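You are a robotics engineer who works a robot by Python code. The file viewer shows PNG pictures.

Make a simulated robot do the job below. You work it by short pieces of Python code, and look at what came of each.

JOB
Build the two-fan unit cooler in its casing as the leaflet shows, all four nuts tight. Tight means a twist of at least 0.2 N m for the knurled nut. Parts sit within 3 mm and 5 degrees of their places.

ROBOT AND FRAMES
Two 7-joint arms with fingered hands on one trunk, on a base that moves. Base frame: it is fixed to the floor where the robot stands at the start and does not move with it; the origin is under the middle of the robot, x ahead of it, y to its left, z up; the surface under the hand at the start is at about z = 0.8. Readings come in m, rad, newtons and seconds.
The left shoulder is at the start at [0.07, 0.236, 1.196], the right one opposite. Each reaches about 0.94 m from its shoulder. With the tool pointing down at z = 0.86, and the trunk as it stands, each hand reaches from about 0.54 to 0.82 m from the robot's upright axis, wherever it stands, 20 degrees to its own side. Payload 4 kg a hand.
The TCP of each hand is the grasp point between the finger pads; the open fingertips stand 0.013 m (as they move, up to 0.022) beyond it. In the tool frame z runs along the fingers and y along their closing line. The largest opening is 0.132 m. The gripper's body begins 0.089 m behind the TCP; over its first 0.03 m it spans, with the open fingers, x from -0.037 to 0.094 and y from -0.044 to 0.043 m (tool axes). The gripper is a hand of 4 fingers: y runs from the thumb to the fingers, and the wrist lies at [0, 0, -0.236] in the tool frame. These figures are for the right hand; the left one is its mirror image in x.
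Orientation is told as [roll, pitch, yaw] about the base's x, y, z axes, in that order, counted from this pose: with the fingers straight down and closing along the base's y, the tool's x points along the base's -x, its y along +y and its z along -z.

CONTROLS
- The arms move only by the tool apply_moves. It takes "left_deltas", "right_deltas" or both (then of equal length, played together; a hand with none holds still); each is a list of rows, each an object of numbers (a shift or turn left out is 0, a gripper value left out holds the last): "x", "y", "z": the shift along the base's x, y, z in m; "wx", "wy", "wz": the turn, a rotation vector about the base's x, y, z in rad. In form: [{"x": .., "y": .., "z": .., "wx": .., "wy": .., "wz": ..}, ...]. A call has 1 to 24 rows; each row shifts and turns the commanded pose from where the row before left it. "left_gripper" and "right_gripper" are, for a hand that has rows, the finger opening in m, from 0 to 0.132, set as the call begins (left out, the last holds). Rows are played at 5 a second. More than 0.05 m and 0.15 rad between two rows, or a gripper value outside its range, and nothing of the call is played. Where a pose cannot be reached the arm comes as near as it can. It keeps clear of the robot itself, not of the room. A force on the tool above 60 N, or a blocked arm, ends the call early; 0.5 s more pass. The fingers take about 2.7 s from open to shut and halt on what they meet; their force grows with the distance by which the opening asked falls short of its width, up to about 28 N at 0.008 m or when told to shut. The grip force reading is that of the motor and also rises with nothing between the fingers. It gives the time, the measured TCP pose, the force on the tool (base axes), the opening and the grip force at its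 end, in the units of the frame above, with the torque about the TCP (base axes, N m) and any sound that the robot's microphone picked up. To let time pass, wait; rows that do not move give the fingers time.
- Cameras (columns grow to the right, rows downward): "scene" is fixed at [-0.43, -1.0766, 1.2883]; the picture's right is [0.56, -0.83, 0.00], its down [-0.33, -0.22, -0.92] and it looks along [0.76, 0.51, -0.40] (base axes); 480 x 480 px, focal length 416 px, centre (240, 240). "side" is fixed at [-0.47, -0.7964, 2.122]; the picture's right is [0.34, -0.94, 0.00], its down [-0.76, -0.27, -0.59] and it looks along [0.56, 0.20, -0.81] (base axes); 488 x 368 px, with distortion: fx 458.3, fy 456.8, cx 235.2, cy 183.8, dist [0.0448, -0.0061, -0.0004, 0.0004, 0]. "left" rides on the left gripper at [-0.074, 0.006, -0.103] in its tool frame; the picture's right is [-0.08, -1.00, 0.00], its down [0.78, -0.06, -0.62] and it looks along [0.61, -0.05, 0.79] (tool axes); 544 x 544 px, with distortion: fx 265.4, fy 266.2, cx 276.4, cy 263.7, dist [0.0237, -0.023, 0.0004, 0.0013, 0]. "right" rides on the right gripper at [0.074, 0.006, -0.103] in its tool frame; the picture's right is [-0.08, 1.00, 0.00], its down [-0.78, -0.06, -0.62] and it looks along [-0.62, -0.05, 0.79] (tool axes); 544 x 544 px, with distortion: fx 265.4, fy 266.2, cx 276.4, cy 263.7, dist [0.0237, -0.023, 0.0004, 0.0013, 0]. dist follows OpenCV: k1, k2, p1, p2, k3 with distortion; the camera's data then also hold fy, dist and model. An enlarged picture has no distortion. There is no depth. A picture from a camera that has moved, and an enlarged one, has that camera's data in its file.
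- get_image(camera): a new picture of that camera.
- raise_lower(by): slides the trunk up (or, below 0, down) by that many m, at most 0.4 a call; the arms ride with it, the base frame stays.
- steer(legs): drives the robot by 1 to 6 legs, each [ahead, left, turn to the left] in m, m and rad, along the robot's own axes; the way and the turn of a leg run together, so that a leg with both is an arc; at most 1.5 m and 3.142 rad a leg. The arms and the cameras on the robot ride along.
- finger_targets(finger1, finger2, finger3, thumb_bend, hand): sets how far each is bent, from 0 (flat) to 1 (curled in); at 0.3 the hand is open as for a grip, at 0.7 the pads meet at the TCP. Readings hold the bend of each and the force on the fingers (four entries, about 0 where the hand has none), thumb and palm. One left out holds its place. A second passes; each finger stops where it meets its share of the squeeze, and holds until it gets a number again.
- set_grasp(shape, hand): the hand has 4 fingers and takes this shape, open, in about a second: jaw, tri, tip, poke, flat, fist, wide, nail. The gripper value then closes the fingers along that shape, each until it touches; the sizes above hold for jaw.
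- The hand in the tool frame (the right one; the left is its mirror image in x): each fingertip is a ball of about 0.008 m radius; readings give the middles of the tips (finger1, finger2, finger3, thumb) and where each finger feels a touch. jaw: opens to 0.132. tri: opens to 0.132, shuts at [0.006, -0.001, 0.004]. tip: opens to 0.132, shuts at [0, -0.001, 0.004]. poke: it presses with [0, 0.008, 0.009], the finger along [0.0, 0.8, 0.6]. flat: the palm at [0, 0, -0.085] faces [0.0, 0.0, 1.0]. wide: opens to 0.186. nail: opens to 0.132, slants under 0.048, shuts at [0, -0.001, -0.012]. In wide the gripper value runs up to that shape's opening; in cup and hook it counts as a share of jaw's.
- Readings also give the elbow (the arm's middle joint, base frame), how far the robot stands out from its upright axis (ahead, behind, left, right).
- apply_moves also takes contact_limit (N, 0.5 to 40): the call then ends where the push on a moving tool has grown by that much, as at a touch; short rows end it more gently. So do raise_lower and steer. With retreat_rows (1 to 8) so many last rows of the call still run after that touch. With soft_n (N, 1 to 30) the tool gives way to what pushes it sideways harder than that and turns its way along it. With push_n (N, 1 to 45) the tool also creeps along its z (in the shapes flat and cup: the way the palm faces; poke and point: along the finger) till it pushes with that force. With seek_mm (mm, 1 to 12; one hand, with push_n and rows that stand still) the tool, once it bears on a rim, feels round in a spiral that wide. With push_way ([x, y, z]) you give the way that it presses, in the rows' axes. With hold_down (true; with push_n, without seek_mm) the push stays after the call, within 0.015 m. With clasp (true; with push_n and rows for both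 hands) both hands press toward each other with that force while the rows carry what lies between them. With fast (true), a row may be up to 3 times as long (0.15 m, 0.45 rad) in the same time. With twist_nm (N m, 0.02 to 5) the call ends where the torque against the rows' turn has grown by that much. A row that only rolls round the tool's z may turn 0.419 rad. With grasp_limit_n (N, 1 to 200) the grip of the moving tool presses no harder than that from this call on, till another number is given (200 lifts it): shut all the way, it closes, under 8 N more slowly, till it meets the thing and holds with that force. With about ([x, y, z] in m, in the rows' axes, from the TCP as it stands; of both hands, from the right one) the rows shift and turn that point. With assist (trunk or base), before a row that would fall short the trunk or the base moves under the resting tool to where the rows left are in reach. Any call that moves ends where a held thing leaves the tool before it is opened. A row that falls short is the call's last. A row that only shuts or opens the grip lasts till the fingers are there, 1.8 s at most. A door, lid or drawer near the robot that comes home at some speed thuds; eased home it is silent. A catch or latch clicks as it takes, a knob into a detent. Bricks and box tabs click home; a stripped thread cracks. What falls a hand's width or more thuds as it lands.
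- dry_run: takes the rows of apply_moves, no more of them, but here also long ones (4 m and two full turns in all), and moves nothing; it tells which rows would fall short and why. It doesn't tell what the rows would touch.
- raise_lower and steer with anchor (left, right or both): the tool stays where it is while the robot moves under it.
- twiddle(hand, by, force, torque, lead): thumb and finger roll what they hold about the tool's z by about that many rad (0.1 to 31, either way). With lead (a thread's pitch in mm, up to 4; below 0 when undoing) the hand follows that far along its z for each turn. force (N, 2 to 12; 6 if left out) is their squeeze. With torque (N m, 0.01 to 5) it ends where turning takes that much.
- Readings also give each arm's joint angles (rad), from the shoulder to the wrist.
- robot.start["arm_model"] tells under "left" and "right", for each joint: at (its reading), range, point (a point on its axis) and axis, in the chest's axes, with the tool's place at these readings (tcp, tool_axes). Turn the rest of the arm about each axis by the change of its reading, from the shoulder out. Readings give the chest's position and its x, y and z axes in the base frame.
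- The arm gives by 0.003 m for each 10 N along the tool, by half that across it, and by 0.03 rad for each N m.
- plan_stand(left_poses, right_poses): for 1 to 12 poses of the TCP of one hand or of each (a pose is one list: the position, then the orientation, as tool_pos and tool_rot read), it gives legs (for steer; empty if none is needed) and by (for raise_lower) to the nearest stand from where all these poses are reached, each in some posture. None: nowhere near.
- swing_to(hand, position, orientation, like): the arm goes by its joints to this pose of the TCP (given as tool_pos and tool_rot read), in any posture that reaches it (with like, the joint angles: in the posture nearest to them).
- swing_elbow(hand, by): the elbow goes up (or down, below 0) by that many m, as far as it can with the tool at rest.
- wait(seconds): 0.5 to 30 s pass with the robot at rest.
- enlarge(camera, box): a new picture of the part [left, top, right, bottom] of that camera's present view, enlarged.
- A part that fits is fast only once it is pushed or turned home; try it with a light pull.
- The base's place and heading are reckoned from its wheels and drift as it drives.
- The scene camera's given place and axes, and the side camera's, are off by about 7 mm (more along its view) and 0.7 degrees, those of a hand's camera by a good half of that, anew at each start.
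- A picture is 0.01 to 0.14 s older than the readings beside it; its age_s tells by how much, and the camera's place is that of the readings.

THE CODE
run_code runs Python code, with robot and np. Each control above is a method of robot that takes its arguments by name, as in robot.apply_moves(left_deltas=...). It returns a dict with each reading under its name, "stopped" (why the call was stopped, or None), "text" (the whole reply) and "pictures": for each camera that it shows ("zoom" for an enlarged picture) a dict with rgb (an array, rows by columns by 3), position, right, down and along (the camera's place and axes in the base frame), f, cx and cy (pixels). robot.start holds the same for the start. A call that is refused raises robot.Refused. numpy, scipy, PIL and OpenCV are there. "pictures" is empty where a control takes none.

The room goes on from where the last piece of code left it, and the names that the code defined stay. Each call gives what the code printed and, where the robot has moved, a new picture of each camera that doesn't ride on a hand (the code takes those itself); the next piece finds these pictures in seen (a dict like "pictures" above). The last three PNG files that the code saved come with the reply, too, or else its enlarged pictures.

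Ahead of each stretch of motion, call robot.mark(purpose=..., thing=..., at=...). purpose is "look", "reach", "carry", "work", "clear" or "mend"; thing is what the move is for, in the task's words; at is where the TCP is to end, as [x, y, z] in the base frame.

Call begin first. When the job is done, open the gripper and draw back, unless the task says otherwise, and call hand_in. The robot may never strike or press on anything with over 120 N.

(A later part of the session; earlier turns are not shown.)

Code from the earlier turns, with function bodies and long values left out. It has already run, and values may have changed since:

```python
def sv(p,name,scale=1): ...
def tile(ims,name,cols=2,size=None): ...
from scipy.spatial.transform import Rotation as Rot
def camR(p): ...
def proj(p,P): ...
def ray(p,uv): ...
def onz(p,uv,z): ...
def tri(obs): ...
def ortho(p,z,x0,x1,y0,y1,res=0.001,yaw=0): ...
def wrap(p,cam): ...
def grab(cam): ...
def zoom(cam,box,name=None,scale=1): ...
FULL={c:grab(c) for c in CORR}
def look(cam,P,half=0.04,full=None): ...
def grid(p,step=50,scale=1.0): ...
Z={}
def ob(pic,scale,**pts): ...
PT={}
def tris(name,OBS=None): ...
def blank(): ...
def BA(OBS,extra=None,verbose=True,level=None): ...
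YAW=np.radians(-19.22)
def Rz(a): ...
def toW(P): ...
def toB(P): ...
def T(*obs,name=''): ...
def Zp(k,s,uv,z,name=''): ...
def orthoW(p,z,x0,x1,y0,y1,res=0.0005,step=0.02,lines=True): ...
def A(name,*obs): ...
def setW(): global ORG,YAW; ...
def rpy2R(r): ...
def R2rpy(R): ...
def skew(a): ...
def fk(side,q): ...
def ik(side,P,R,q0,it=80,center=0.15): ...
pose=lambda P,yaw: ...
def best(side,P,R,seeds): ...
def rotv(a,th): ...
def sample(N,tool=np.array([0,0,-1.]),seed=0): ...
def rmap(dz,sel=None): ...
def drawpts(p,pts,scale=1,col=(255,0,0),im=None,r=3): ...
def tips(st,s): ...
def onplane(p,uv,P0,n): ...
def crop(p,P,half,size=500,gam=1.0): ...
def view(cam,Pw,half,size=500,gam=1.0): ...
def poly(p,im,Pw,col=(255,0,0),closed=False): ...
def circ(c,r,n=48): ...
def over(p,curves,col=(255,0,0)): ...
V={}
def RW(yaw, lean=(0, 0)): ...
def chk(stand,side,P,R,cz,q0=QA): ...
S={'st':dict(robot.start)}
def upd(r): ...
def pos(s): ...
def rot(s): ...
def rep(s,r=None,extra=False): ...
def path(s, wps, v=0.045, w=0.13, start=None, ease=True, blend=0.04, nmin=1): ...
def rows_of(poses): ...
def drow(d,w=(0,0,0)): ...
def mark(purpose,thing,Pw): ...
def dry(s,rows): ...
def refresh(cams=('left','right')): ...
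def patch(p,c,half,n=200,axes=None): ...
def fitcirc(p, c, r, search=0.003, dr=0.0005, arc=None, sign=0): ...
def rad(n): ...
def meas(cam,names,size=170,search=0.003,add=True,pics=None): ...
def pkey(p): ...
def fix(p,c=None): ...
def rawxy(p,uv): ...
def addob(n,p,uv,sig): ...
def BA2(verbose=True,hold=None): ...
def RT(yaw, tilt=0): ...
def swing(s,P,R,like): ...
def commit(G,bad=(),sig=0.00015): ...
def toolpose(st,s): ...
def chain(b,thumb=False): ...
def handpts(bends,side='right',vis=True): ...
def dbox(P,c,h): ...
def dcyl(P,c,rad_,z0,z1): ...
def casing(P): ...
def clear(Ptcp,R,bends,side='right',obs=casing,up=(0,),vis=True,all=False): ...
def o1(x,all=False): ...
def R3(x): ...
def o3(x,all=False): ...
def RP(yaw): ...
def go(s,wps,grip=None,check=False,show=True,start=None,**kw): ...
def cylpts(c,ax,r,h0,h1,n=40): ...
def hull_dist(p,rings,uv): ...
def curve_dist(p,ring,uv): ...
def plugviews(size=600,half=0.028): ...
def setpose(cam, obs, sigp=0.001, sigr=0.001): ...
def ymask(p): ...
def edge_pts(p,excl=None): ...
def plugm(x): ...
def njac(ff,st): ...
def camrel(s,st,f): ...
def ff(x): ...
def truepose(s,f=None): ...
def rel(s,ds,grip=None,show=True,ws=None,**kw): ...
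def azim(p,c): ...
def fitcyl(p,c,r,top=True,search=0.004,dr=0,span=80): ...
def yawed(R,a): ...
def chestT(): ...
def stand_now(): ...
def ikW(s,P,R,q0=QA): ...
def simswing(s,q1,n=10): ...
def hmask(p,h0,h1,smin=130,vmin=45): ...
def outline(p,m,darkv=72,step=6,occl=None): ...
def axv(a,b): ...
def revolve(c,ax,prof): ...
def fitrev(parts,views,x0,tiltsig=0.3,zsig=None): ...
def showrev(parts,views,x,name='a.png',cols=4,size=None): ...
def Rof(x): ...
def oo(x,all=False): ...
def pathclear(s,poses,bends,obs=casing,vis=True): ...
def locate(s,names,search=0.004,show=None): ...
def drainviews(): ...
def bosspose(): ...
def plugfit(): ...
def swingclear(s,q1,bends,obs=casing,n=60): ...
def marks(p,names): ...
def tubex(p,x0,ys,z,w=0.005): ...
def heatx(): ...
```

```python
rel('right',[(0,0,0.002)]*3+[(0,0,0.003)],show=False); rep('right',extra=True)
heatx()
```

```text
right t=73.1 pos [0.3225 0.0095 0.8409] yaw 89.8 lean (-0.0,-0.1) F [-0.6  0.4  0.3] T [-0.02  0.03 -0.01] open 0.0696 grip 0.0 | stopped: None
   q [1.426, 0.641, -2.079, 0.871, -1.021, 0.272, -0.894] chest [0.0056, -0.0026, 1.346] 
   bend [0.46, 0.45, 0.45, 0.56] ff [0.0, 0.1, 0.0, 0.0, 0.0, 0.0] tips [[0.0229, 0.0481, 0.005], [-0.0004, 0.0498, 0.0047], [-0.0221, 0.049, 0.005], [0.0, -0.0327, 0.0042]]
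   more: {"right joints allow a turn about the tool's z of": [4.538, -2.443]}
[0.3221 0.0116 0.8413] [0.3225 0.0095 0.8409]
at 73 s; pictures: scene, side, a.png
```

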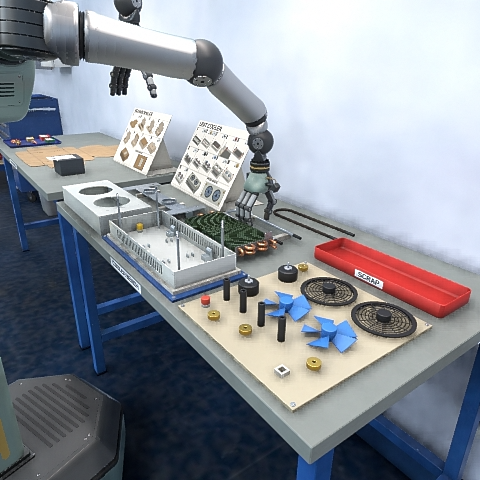

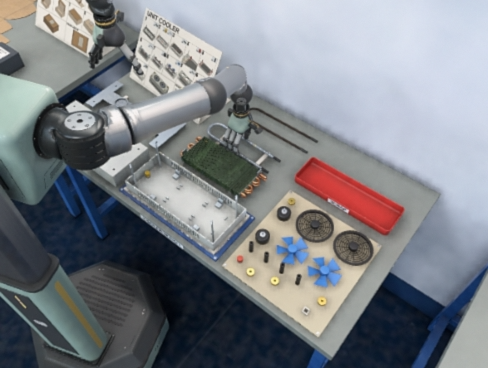

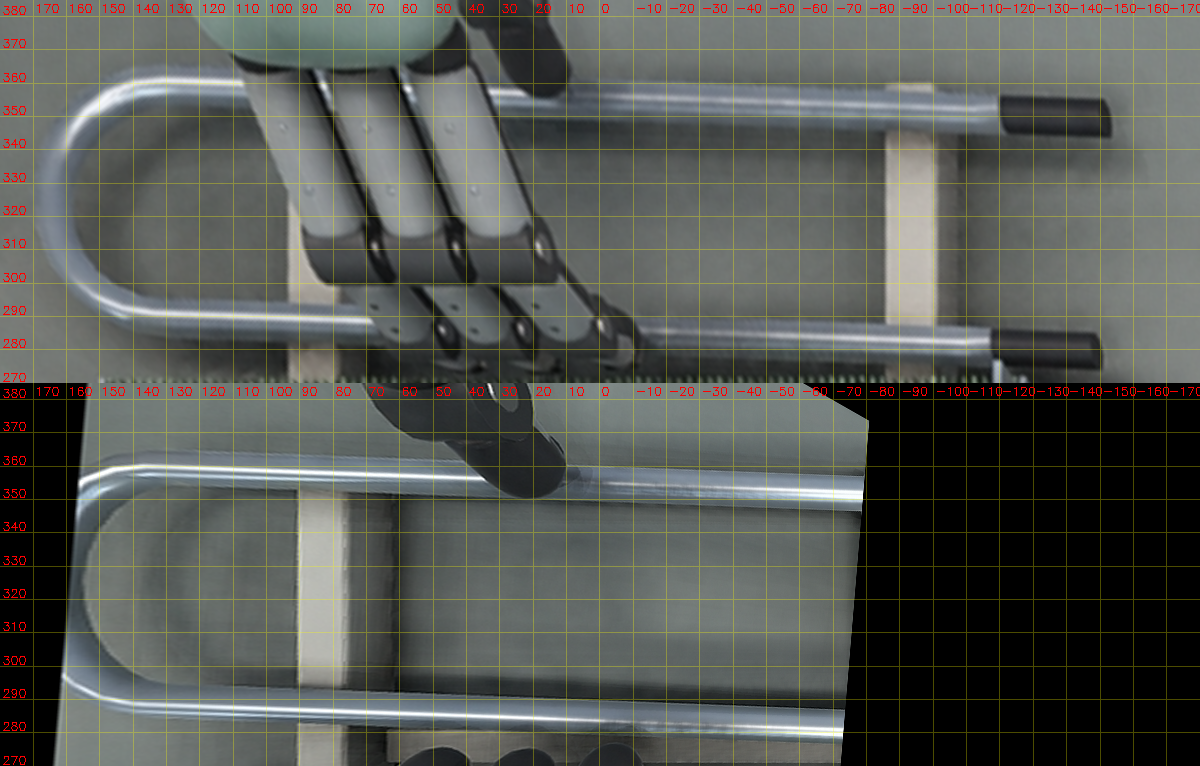

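```python
mark('mend','heater',(0.3265,0.012,0.8265))
w0=(0,0,0); wy=(0,np.radians(1.25),0); wz=(0,0,np.radians(-0.85))
rel('right',[(-0.0005,0,0),(-0.0005,0,0),(-0.0005,0,0),(0,0,0),(0,0,0),(0,0,-0.002),(0,0,-0.003),(0,0,-0.003)],ws=[wz,wz,w0,w0,w0,wy,wy,w0],grip=0.080,show=False); rep('right',extra=True)
rel('right',[(0.002,0,0),(0.002,0,-0.0005),(0.002,0,-0.0015),(0.001,0,-0.002),(0.0005,0,-0.0015),(0,0,-0.001)],show=False); rep('right',extra=True)
heatx(); V['h1']=view('scene',(0.325,0.0,0.83),0.07,600); tile([FULL['right'],V['h1']],'b.png',2)
```

```text
right t=75.1 pos [0.323  0.0118 0.8333] yaw 88.4 lean (2.6,-0.3) F [-0.3  0.2 -0.9] T [ 0.   -0.01 -0.01] open 0.0791 grip 0.0 | stopped: None
   q [1.395, 0.569, -2.103, 0.728, -1.047, 0.37, -0.922] chest [0.0057, -0.0026, 1.346] 
   bend [0.46, 0.46, 0.46, 0.46] ff [0.0, 0.1, 0.1, 0.1, 0.1, 0.1] tips [[0.0229, 0.0481, 0.005], [0.0002, 0.0477, 0.0054], [-0.0233, 0.0483, 0.005], [0.0003, -0.0496, 0.003]]
   more: {"right joints allow a turn about the tool's z of": [4.538, -2.443]}
right t=76.6 pos [0.3299 0.0104 0.8264] yaw 88.5 lean (2.6,-0.3) F [-1.  -0.2  0.6] T [ 0.01 -0.02  0.02] open 0.0796 grip 0.0 | stopped: None
   q [1.367, 0.515, -2.135, 0.62, -1.033, 0.429, -0.946] chest [0.0057, -0.0024, 1.346] 
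   bend [0.45, 0.46, 0.46, 0.46] ff [0.1, 0.1, 0.0, 0.0, 0.0, 0.1] tips [[0.0228, 0.0493, 0.0046], [0.0002, 0.0477, 0.0054], [-0.0233, 0.0483, 0.005], [0.0003, -0.0496, 0.003]]
   more: {"right joints allow a turn about the tool's z of": [4.189, -2.269]}
[0.3284 0.0107 0.8266] [0.3299 0.0104 0.8264]
at 77 s; pictures: scene, side, a.png, b.png
```

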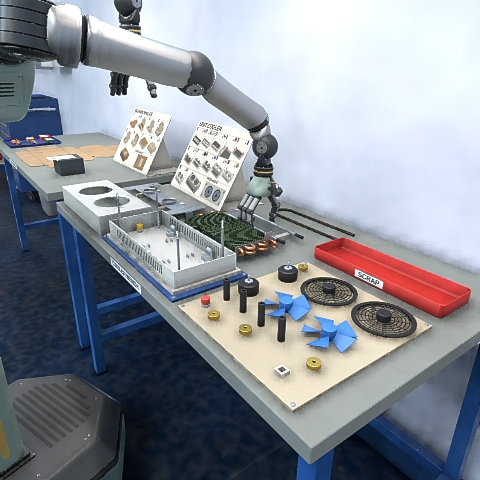

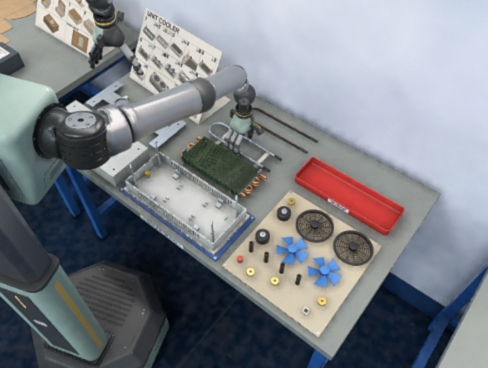

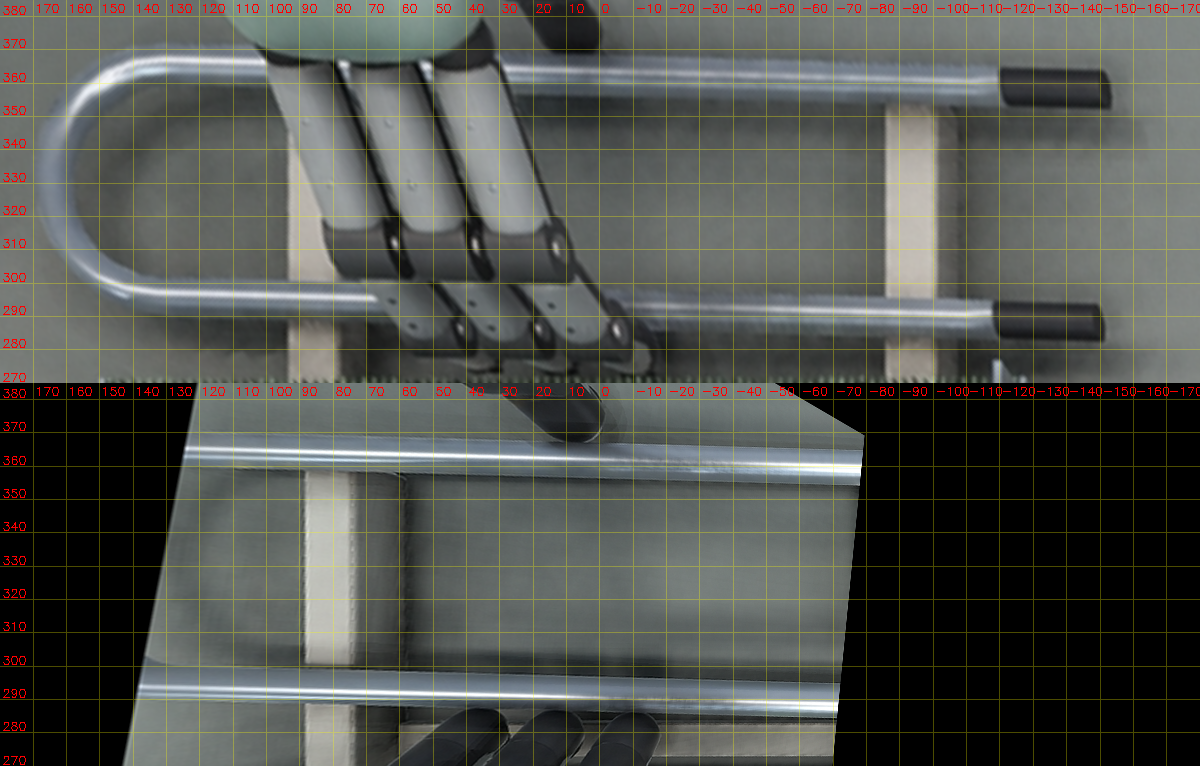

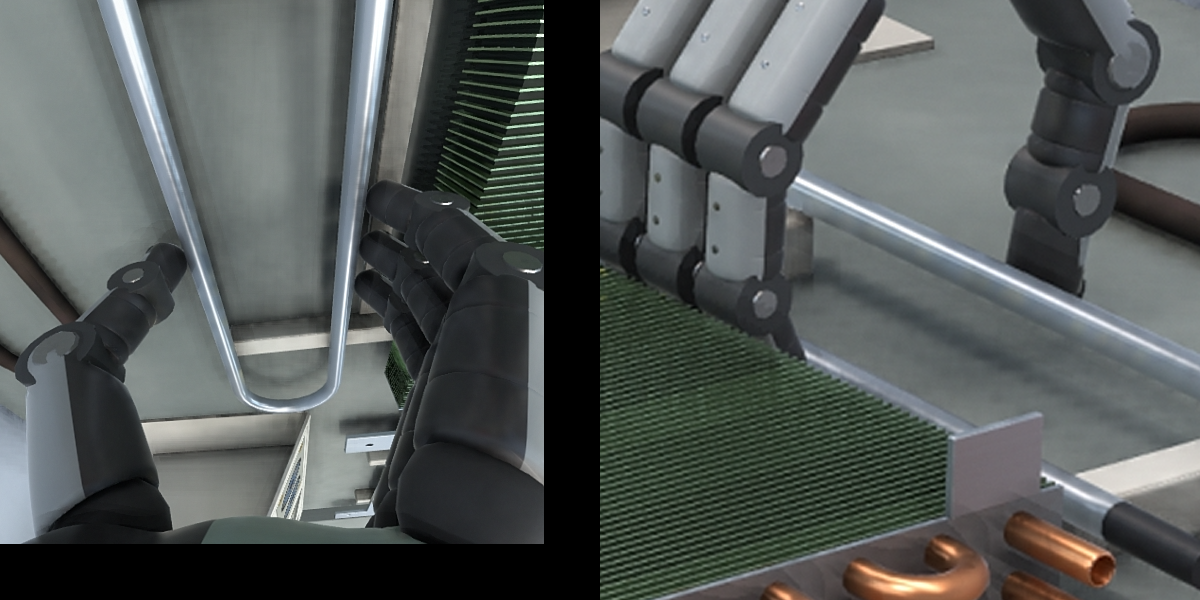

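```python
rel('right',[(0,0,0)]*5,grip=0.0,grasp_limit_n=18,show=False); rep('right',extra=True)
t=S['st']['right_touch']
ok=all(x is not None for x in t) and t[3][1]>-0.045 and abs(S['st']['right_ft_force'][2])<6
print(ok)
if ok:
    mark('carry','heater',(0,0.012,0.825))
    rel('right',[(0.0005,0,0.004),(0.0005,0,0.008),(0,0,0.014),(0,0,0.02),(0,0,0.018),(0,0,0.008),(0,0,0),(0,0,0)],show=False); rep('right',extra=True)
refresh(['right']); V['h1']=view('scene',pos('right'),0.2,900); tile([FULL['right'],V['h1']],'b.png',2)
```

```text
right t=79.1 pos [0.3268 0.0104 0.8262] yaw 88.5 lean (2.5,-0.3) F [ 0.4 -0.4 -0.1] T [ 0.04 -0.04  0.01] open 0.0731 grip 17.9 | stopped: None
   q [1.368, 0.522, -2.129, 0.634, -1.033, 0.421, -0.942] chest [0.0059, -0.0025, 1.346] 
   bend [0.48, 0.48, 0.48, 0.48] ff [6.1, 6.2, 6.2, 0.1, 18.4, 0.0] tips [[0.0227, 0.0444, 0.0056], [-0.0002, 0.0452, 0.0044], [-0.0238, 0.0448, 0.0047], [0.0, -0.0476, 0.0039]]
   more: {'left_mean force': [-0.01, -0.2, -0.09], 'right_mean force': [-0.03, -0.07, 0.01], 'right_touch': [[0.0233, 0.0392, 0.0053], [-0.0006, 0.039, 0.005], [-0.0228, 0.039, 0.0047], [0.0005, -0.0397, 0.0048]], "right joints allow a turn about the tool's z of": [4.189, -2.269]}
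True
right t=80.8 pos [0.3291 0.0103 0.8988] yaw 88.5 lean (2.5,-0.2) F [ 0.3 -0.2 -1.7] T [ 0.02 -0.02  0.02] open 0.0731 grip 18.0 | stopped: None
   q [1.527, 0.632, -2.082, 0.845, -1.161, 0.346, -0.923] chest [0.0061, -0.0026, 1.346] 
   bend [0.48, 0.48, 0.48, 0.48] ff [6.1, 6.1, 6.0, 0.0, 18.4, 0.0] tips [[0.0227, 0.0444, 0.0056], [-0.0002, 0.0452, 0.0044], [-0.0238, 0.0448, 0.0047], [0.0, -0.0476, 0.0039]]
   more: {'left_mean force': [-0.04, 0.18, -0.08], 'right_mean force': [-0.19, 0.25, -1.07], 'right_touch': [[0.0228, 0.039, 0.0051], [-0.0001, 0.0391, 0.0048], [-0.0228, 0.0383, 0.0055], [0.0008, -0.0404, 0.0038]], "right joints allow a turn about the tool's z of": [4.189, -2.269]}
at 81 s; pictures: scene, side, b.png
```

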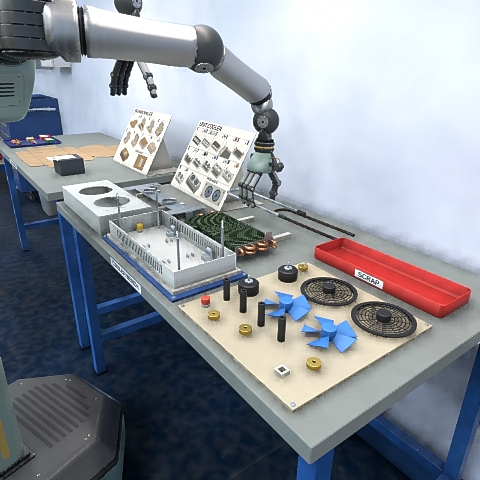

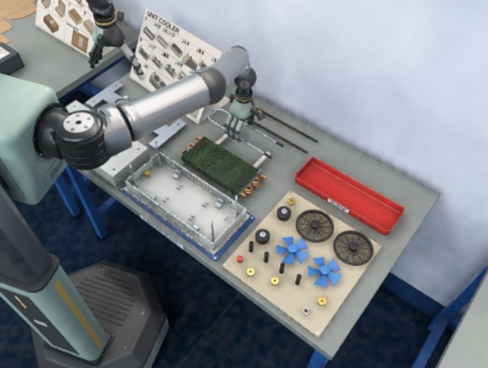

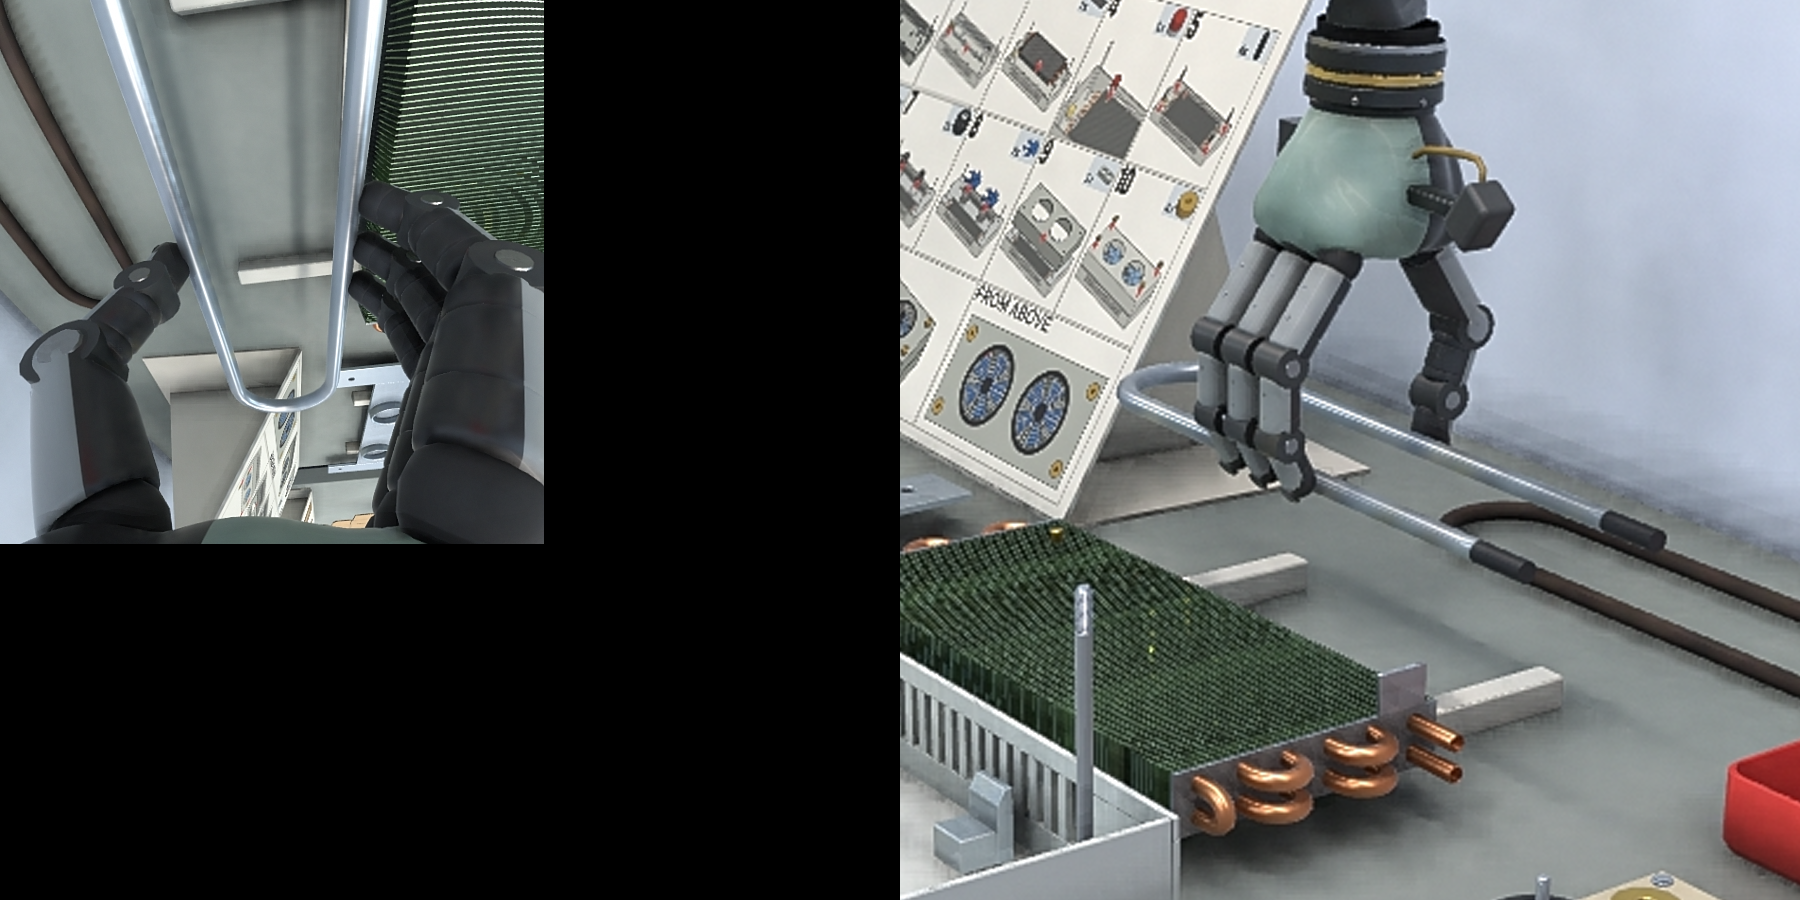

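```python
st0=truepose('right'); R=st0[1]
Rh=Rz(np.radians(1.5))@Rot.from_rotvec([0,np.radians(-1.6),0]).as_matrix()@R
mark('carry','heater',(0,0.0105,0.825))
go('right',[((0.2,0.003,0.905),None),((0.0,0.003,0.905),Rh),((-0.0005,0.0105,0.846),Rh)],start=st0,v=0.03,blend=0.022,check=True); rep('right',extra=True)
refresh(['right'])
V['e1']=view('scene',(0,-0.135,0.835),0.06,700); V['e2']=view('side',(0,-0.135,0.835),0.06,700); V['e3']=view('scene',(0,0.15,0.835),0.06,700); V['e4']=view('side',(0,0.15,0.835),0.06,700)
tile([V['e1'],V['e2'],V['e3'],V['e4']],'a.png',2); sv(FULL['right'],'b.png',1.5)
```

```text
right t=84.7 pos [-0.0029  0.0096  0.8492] yaw 90.0 lean (1.1,0.2) F [ 0.2 -0.5 -0.7] T [-0.01  0.04  0.01] open 0.0731 grip 17.8 | stopped: None
   more: {'right_touch': [[0.0231, 0.0392, 0.0047], [0.0001, 0.0385, 0.0048], [-0.023, 0.039, 0.006], [0.0003, -0.04, 0.0037]], "right joints allow a turn about the tool's z of": [3.316, -2.618]}
right t=84.7 pos [-0.0029  0.0096  0.8492] yaw 90.0 lean (1.1,0.2) F [ 0.2 -0.5 -0.7] T [-0.01  0.04  0.01] open 0.0731 grip 17.8 | stopped: None
   q [1.433, 1.19, -2.129, 2.203, -1.023, -0.415, -0.326] chest [0.0039, -0.0022, 1.3426] 
   bend [0.48, 0.48, 0.48, 0.48] ff [6.0, 6.2, 6.1, 0.0, 18.3, 0.0] tips [[0.0227, 0.0444, 0.0056], [-0.0002, 0.0452, 0.0044], [-0.0238, 0.0448, 0.0047], [0.0, -0.0476, 0.0039]]
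   more: {'right_touch': [[0.0231, 0.0392, 0.0047], [0.0001, 0.0385, 0.0048], [-0.023, 0.039, 0.006], [0.0003, -0.04, 0.0037]], "right joints allow a turn about the tool's z of": [3.316, -2.618]}
at 85 s; pictures: scene, side, a.png, b.png
```

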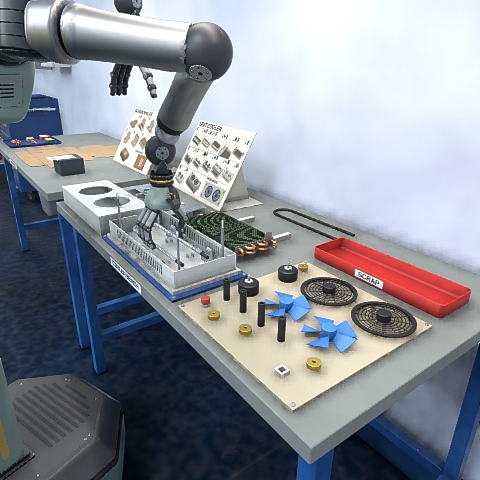

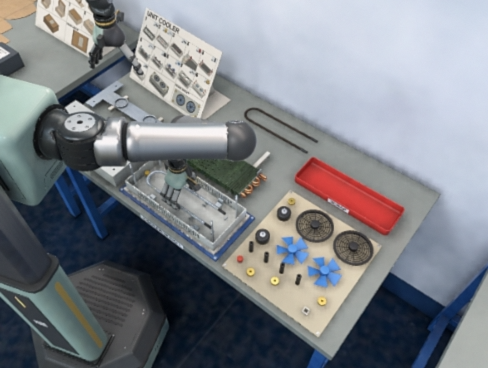

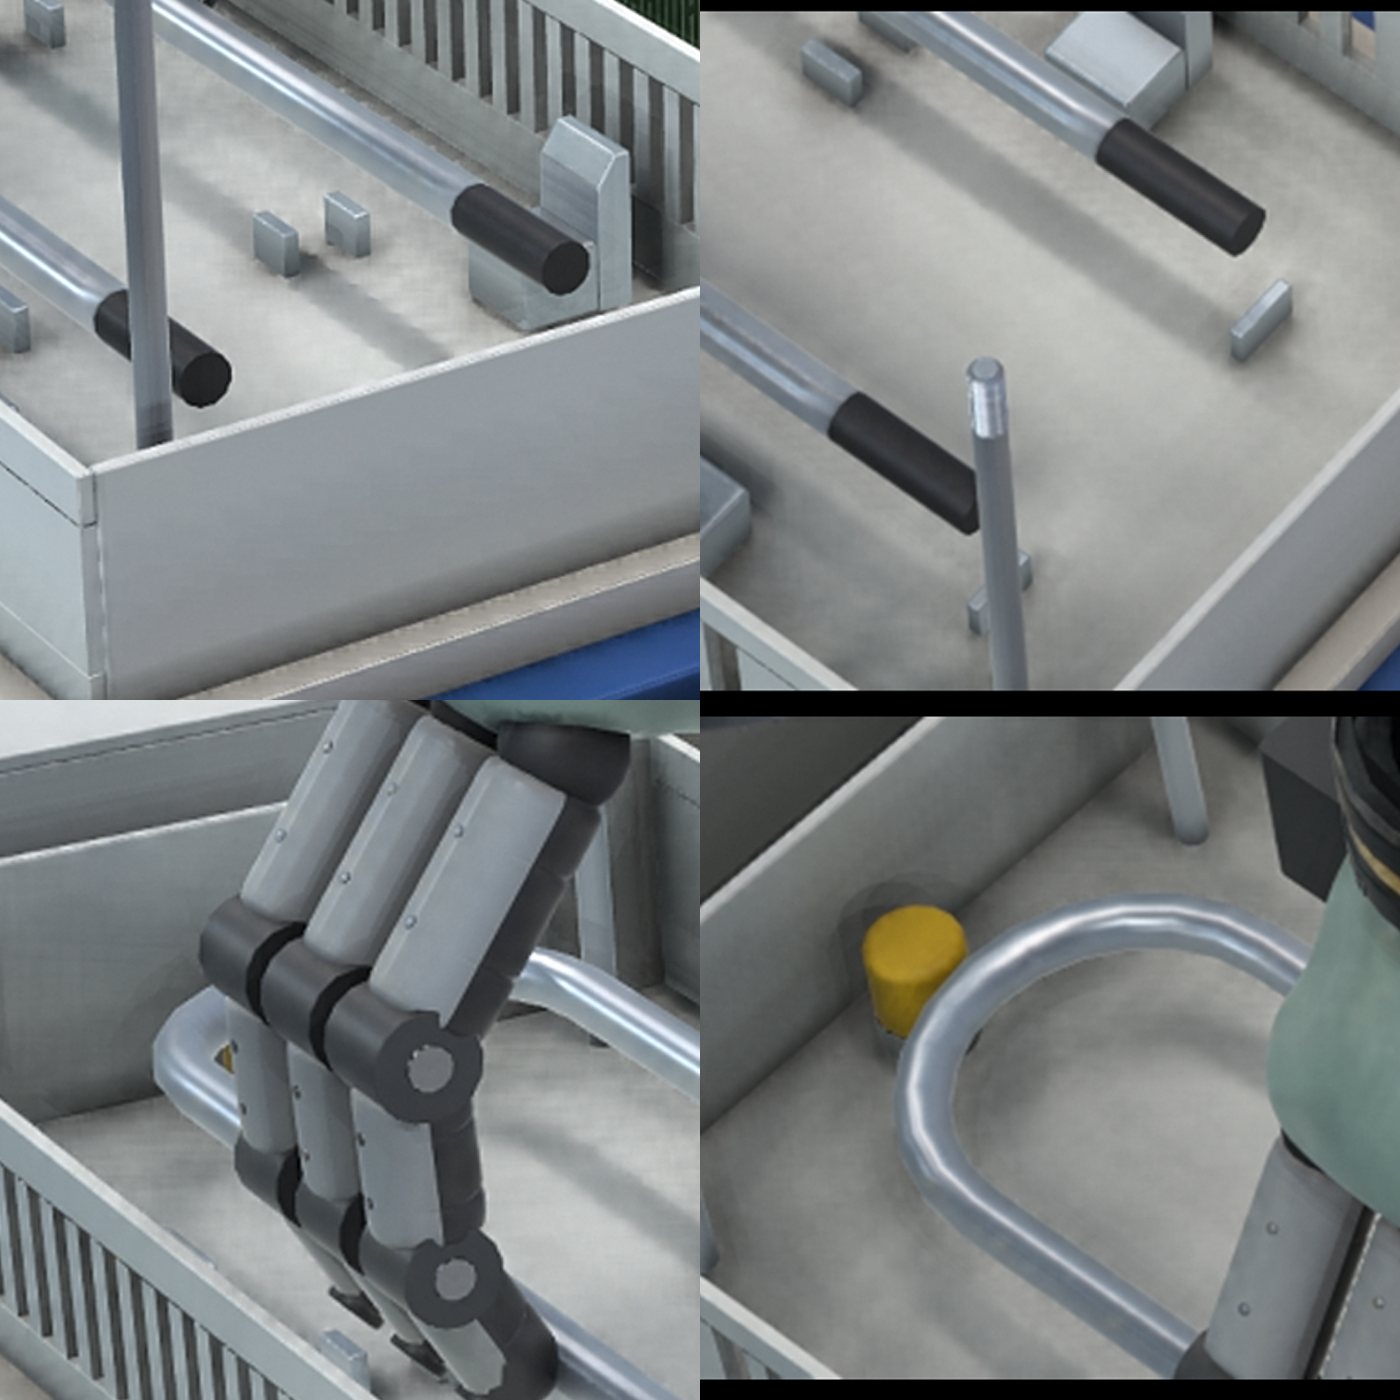

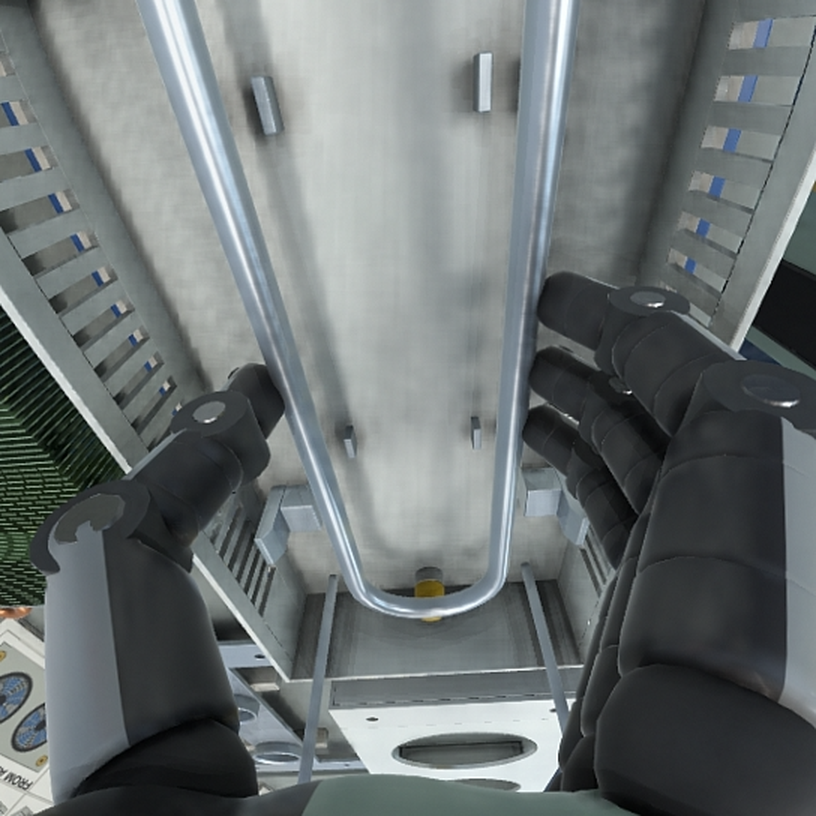

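```python
e1=T((V['e1'],1,(565,266)),(V['e2'],1,(547,230)),name='far end')
Zp(V['e1'],1,(206,379),e1[2],'near end if level')
T((V['e1'],1,(206,379)),(V['e2'],1,(276,510)),name='near end')
f=FULL['right']
obs=[]
for n,uv in [('c6',(263,98)),('c7',(486,84)),('c2',(350,443)),('c3',(477,433))]:
    V['k'+n]=view('right',toW(PT[n]),0.012,300)
tile([marks(V['k'+n],[n]) for n in ['c6','c7','c2','c3']],'a.png',4)
Z['t']=zoom('right',[50,0,470,420])
for z in (0.842,0.845,0.848):
    a=tubex(Z['t'],-0.037,[-0.06,-0.03,0.06,0.1],z); b=tubex(Z['t'],0.033,[-0.06,-0.03,0.06,0.1],z); print(z,a,b,b-a)
print(truepose('right')[0])
```

```text
far end [ 0.0334 -0.1515  0.8483] [0.1 0.1]
near end if level [-0.0382 -0.1546  0.8483]
near end [-0.0365 -0.1507  0.8461] [0.4 0.4]
0.842 [-0.038  -0.0394 -0.0367 -0.037 ] [0.03   0.0301 0.031  0.0373] [0.068  0.0695 0.0677 0.0743]
0.845 [-0.037  -0.0385 -0.0358 -0.0351] [0.0288 0.0334 0.0335 0.0363] [0.0658 0.0719 0.0693 0.0714]
0.848 [-0.0376 -0.0344 -0.0349 -0.0352] [0.0286 0.0321 0.0322 0.0362] [0.0662 0.0665 0.0671 0.0714]
[-0.003   0.0109  0.8495]
at 85 s; pictures: a.png
```

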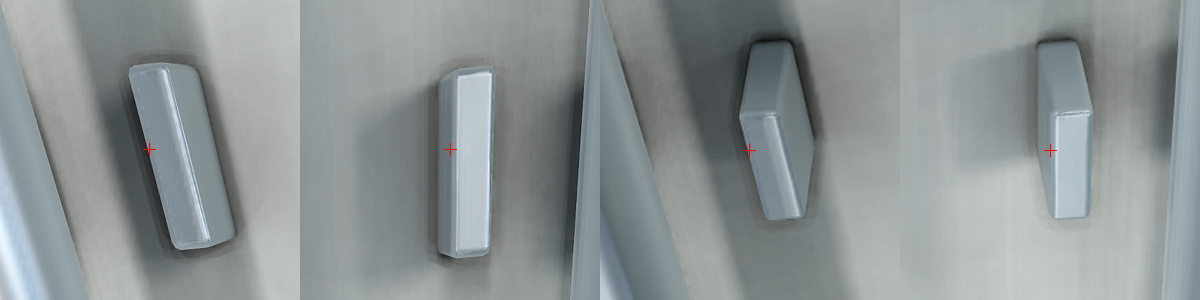

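```python
ZC=toW(PT['c1'])[2]
k,e=setpose('right',[(V['kc6'],(170,155),(0.0275,-0.06,ZC)),(V['kc7'],(174,163),(-0.0275,-0.06,ZC)),(V['kc2'],(172,166),(0.0275,0.06,ZC)),(V['kc3'],(174,165),(-0.0275,0.06,ZC))],sigp=0.0015); print(k,e); print(truepose('right')[0])
Z['t']=zoom('right',[50,0,470,420])
sv(np.concatenate([orthoW(Z['t'],0.8465,-0.05,0.05,-0.08,0.18,res=0.0002,step=0.01)]),'a.png')
```

```text
[-0.0001 -0.0001  0.0004 -0.0019 -0.0009  0.001 ] [ 0.0193  0.107  -0.0192 -0.1394  0.0884  0.0421 -0.1074 -0.0213]
[-0.0011  0.0106  0.8481]
at 85 s; pictures: a.png
```

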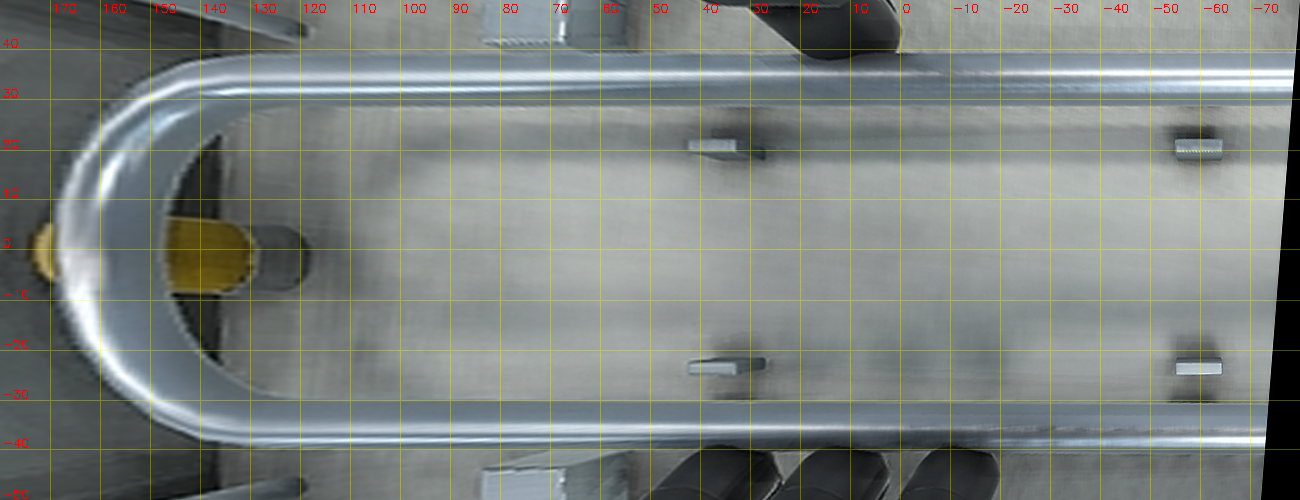

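```python
rel('right',[(0.0006,0.0012,-0.005),(0,0,-0.005),(0,0,-0.004)]+[(0,0,-0.002)]*7,ws=[(np.radians(0.4),0,np.radians(0.3))]+[(0,0,0)]*9,contact_limit=4,show=False); rep('right',extra=True)
def heatview():
    refresh(['right']); Z['t']=zoom('right',[50,0,470,420]); V['e2']=view('side',(0,-0.11,0.82),0.075,600); V['e1']=view('scene',(0,-0.07,0.82),0.06,600)
    tile([FULL['right'],V['e1'],V['e2']],'a.png',3)
heatview()
```

```text
right t=87.0 pos [0.0003 0.0114 0.8258] yaw 90.0 lean (0.5,-0.1) F [-0.  -0.5  0.5] T [-0.02 -0.03  0.  ] open 0.0724 grip 18.4 | stopped: stopped in row 9 (right hand): the force on the tool changed by as much as was asked; the commanded pose now lies on the row's line, as far along as the tool got
   q [1.374, 1.164, -2.135, 2.149, -0.949, -0.44, -0.372] chest [0.0038, -0.0022, 1.3425] 
   bend [0.48, 0.48, 0.48, 0.48] ff [6.4, 6.3, 6.3, 0.1, 20.3, 0.0] tips [[0.0227, 0.0444, 0.0056], [-0.0002, 0.0452, 0.0044], [-0.0238, 0.0448, 0.0047], [-0.0007, -0.0457, 0.0035]]
   more: {'right_touch': [[0.0231, 0.0395, 0.0057], [0.0003, 0.0388, 0.0046], [-0.0226, 0.0386, 0.0044], [0.0002, -0.0413, 0.0033]], "right joints allow a turn about the tool's z of": [3.316, -2.618], 'stopped in row 9 (right hand)': "the force on the tool changed by as much as was asked; the commanded pose now lies on the row's line, as far along as the tool got"}
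at 87 s; pictures: scene, side, a.png
```

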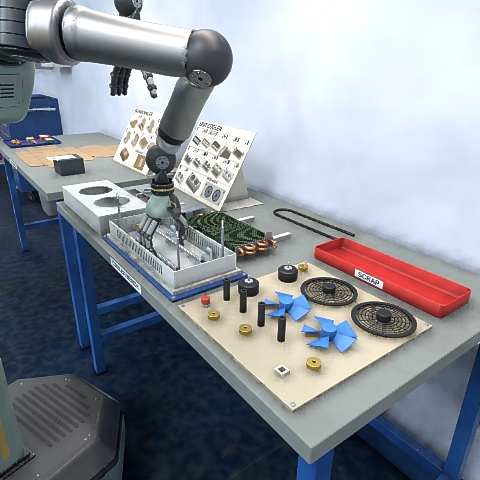

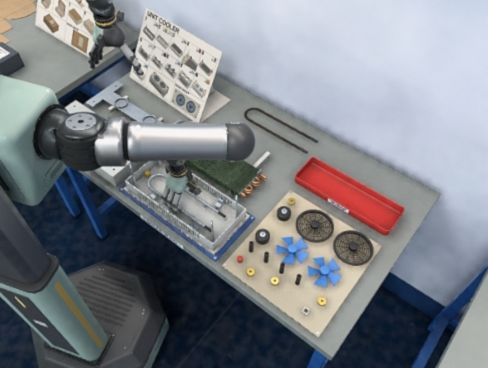

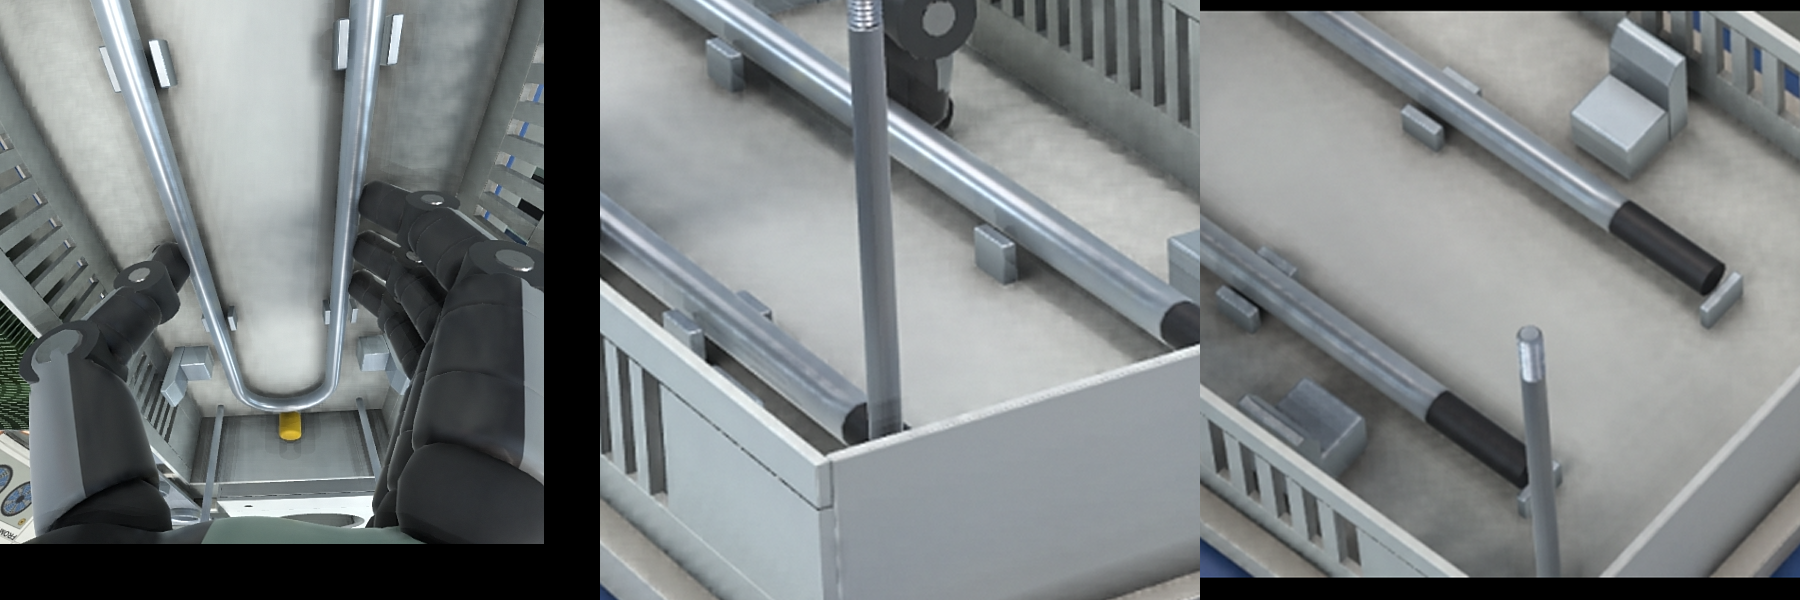

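```python
Pt,Rt=truepose('right'); f=FULL['right']
for nm,uv,x in [('f J2',(434,202),0.0335),('f J1',(514,261),0.0345),('th J2',(139,275),0.0115),('th J1',(52,347),0.0125)]:
    X=toW(onplane(f,np.array(uv),toB(Pt+Rt@[x,0,0]),Rz(YAW)@Rt[:,0])); print(nm,(X-Pt)@Rt)
print(chain(0.478),chain(0.47,True))
mark('clear','heater',(0.03,0.0,0.99))
rel('right',[(0,0,0)]*3+[(0,0,0.004),(0,0,0.015),(0.002,0,0.03),(0.008,0,0.04),(0.015,0,0.04),(0.02,0,0.03),(0.01,0,0.012)],grip=0.088,show=False); rep('right',extra=True)
refresh(['right']); Z['hd2']=look('side',toB((0,0,0.82)),0.2)
V['e2']=view('side',(0,-0.13,0.82),0.05,600); V['e1']=view('scene',(0,-0.04,0.82),0.06,600)
tile([V['e1'],V['e2']],'a.png',2)
sv(orthoW(Z['hd2'],0.820,-0.06,0.06,-0.18,0.2,res=0.0003,step=0.01),'b.png')
```

```text
f J2 [ 0.0335  0.0525 -0.0243]
f J1 [ 0.0345  0.0542 -0.0548]
th J2 [ 0.0115 -0.0476 -0.0222]
th J1 [ 0.0125 -0.0592 -0.0535]
[[ 0.03   -0.094 ]
 [ 0.0573 -0.0533]
 [ 0.0505 -0.02  ]
 [ 0.0446  0.0045]] [[-0.03   -0.094 ]
 [-0.058  -0.0538]
 [-0.0513 -0.0205]
 [-0.0479  0.0045]]
right t=90.5 pos [0.0566 0.0134 0.9968] yaw 90.0 lean (0.9,-0.3) F [0.4 0.6 0.4] T [-0.   -0.02 -0.04] open 0.0869 grip 0.0 | stopped: None
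   q [1.82, 1.267, -1.984, 2.29, -1.389, -0.047, -0.23] chest [0.005, -0.0021, 1.3452] 
   bend [0.43, 0.43, 0.43, 0.44] ff [0.0, 0.0, 0.0, 0.0, 0.1, 0.0] tips [[0.023, 0.0515, 0.0055], [0.0003, 0.0517, 0.0049], [-0.0225, 0.052, 0.0058], [-0.0002, -0.0533, 0.0042]]
   more: {"right joints allow a turn about the tool's z of": [3.142, -2.618]}
at 91 s; pictures: scene, side, a.png, b.png
```

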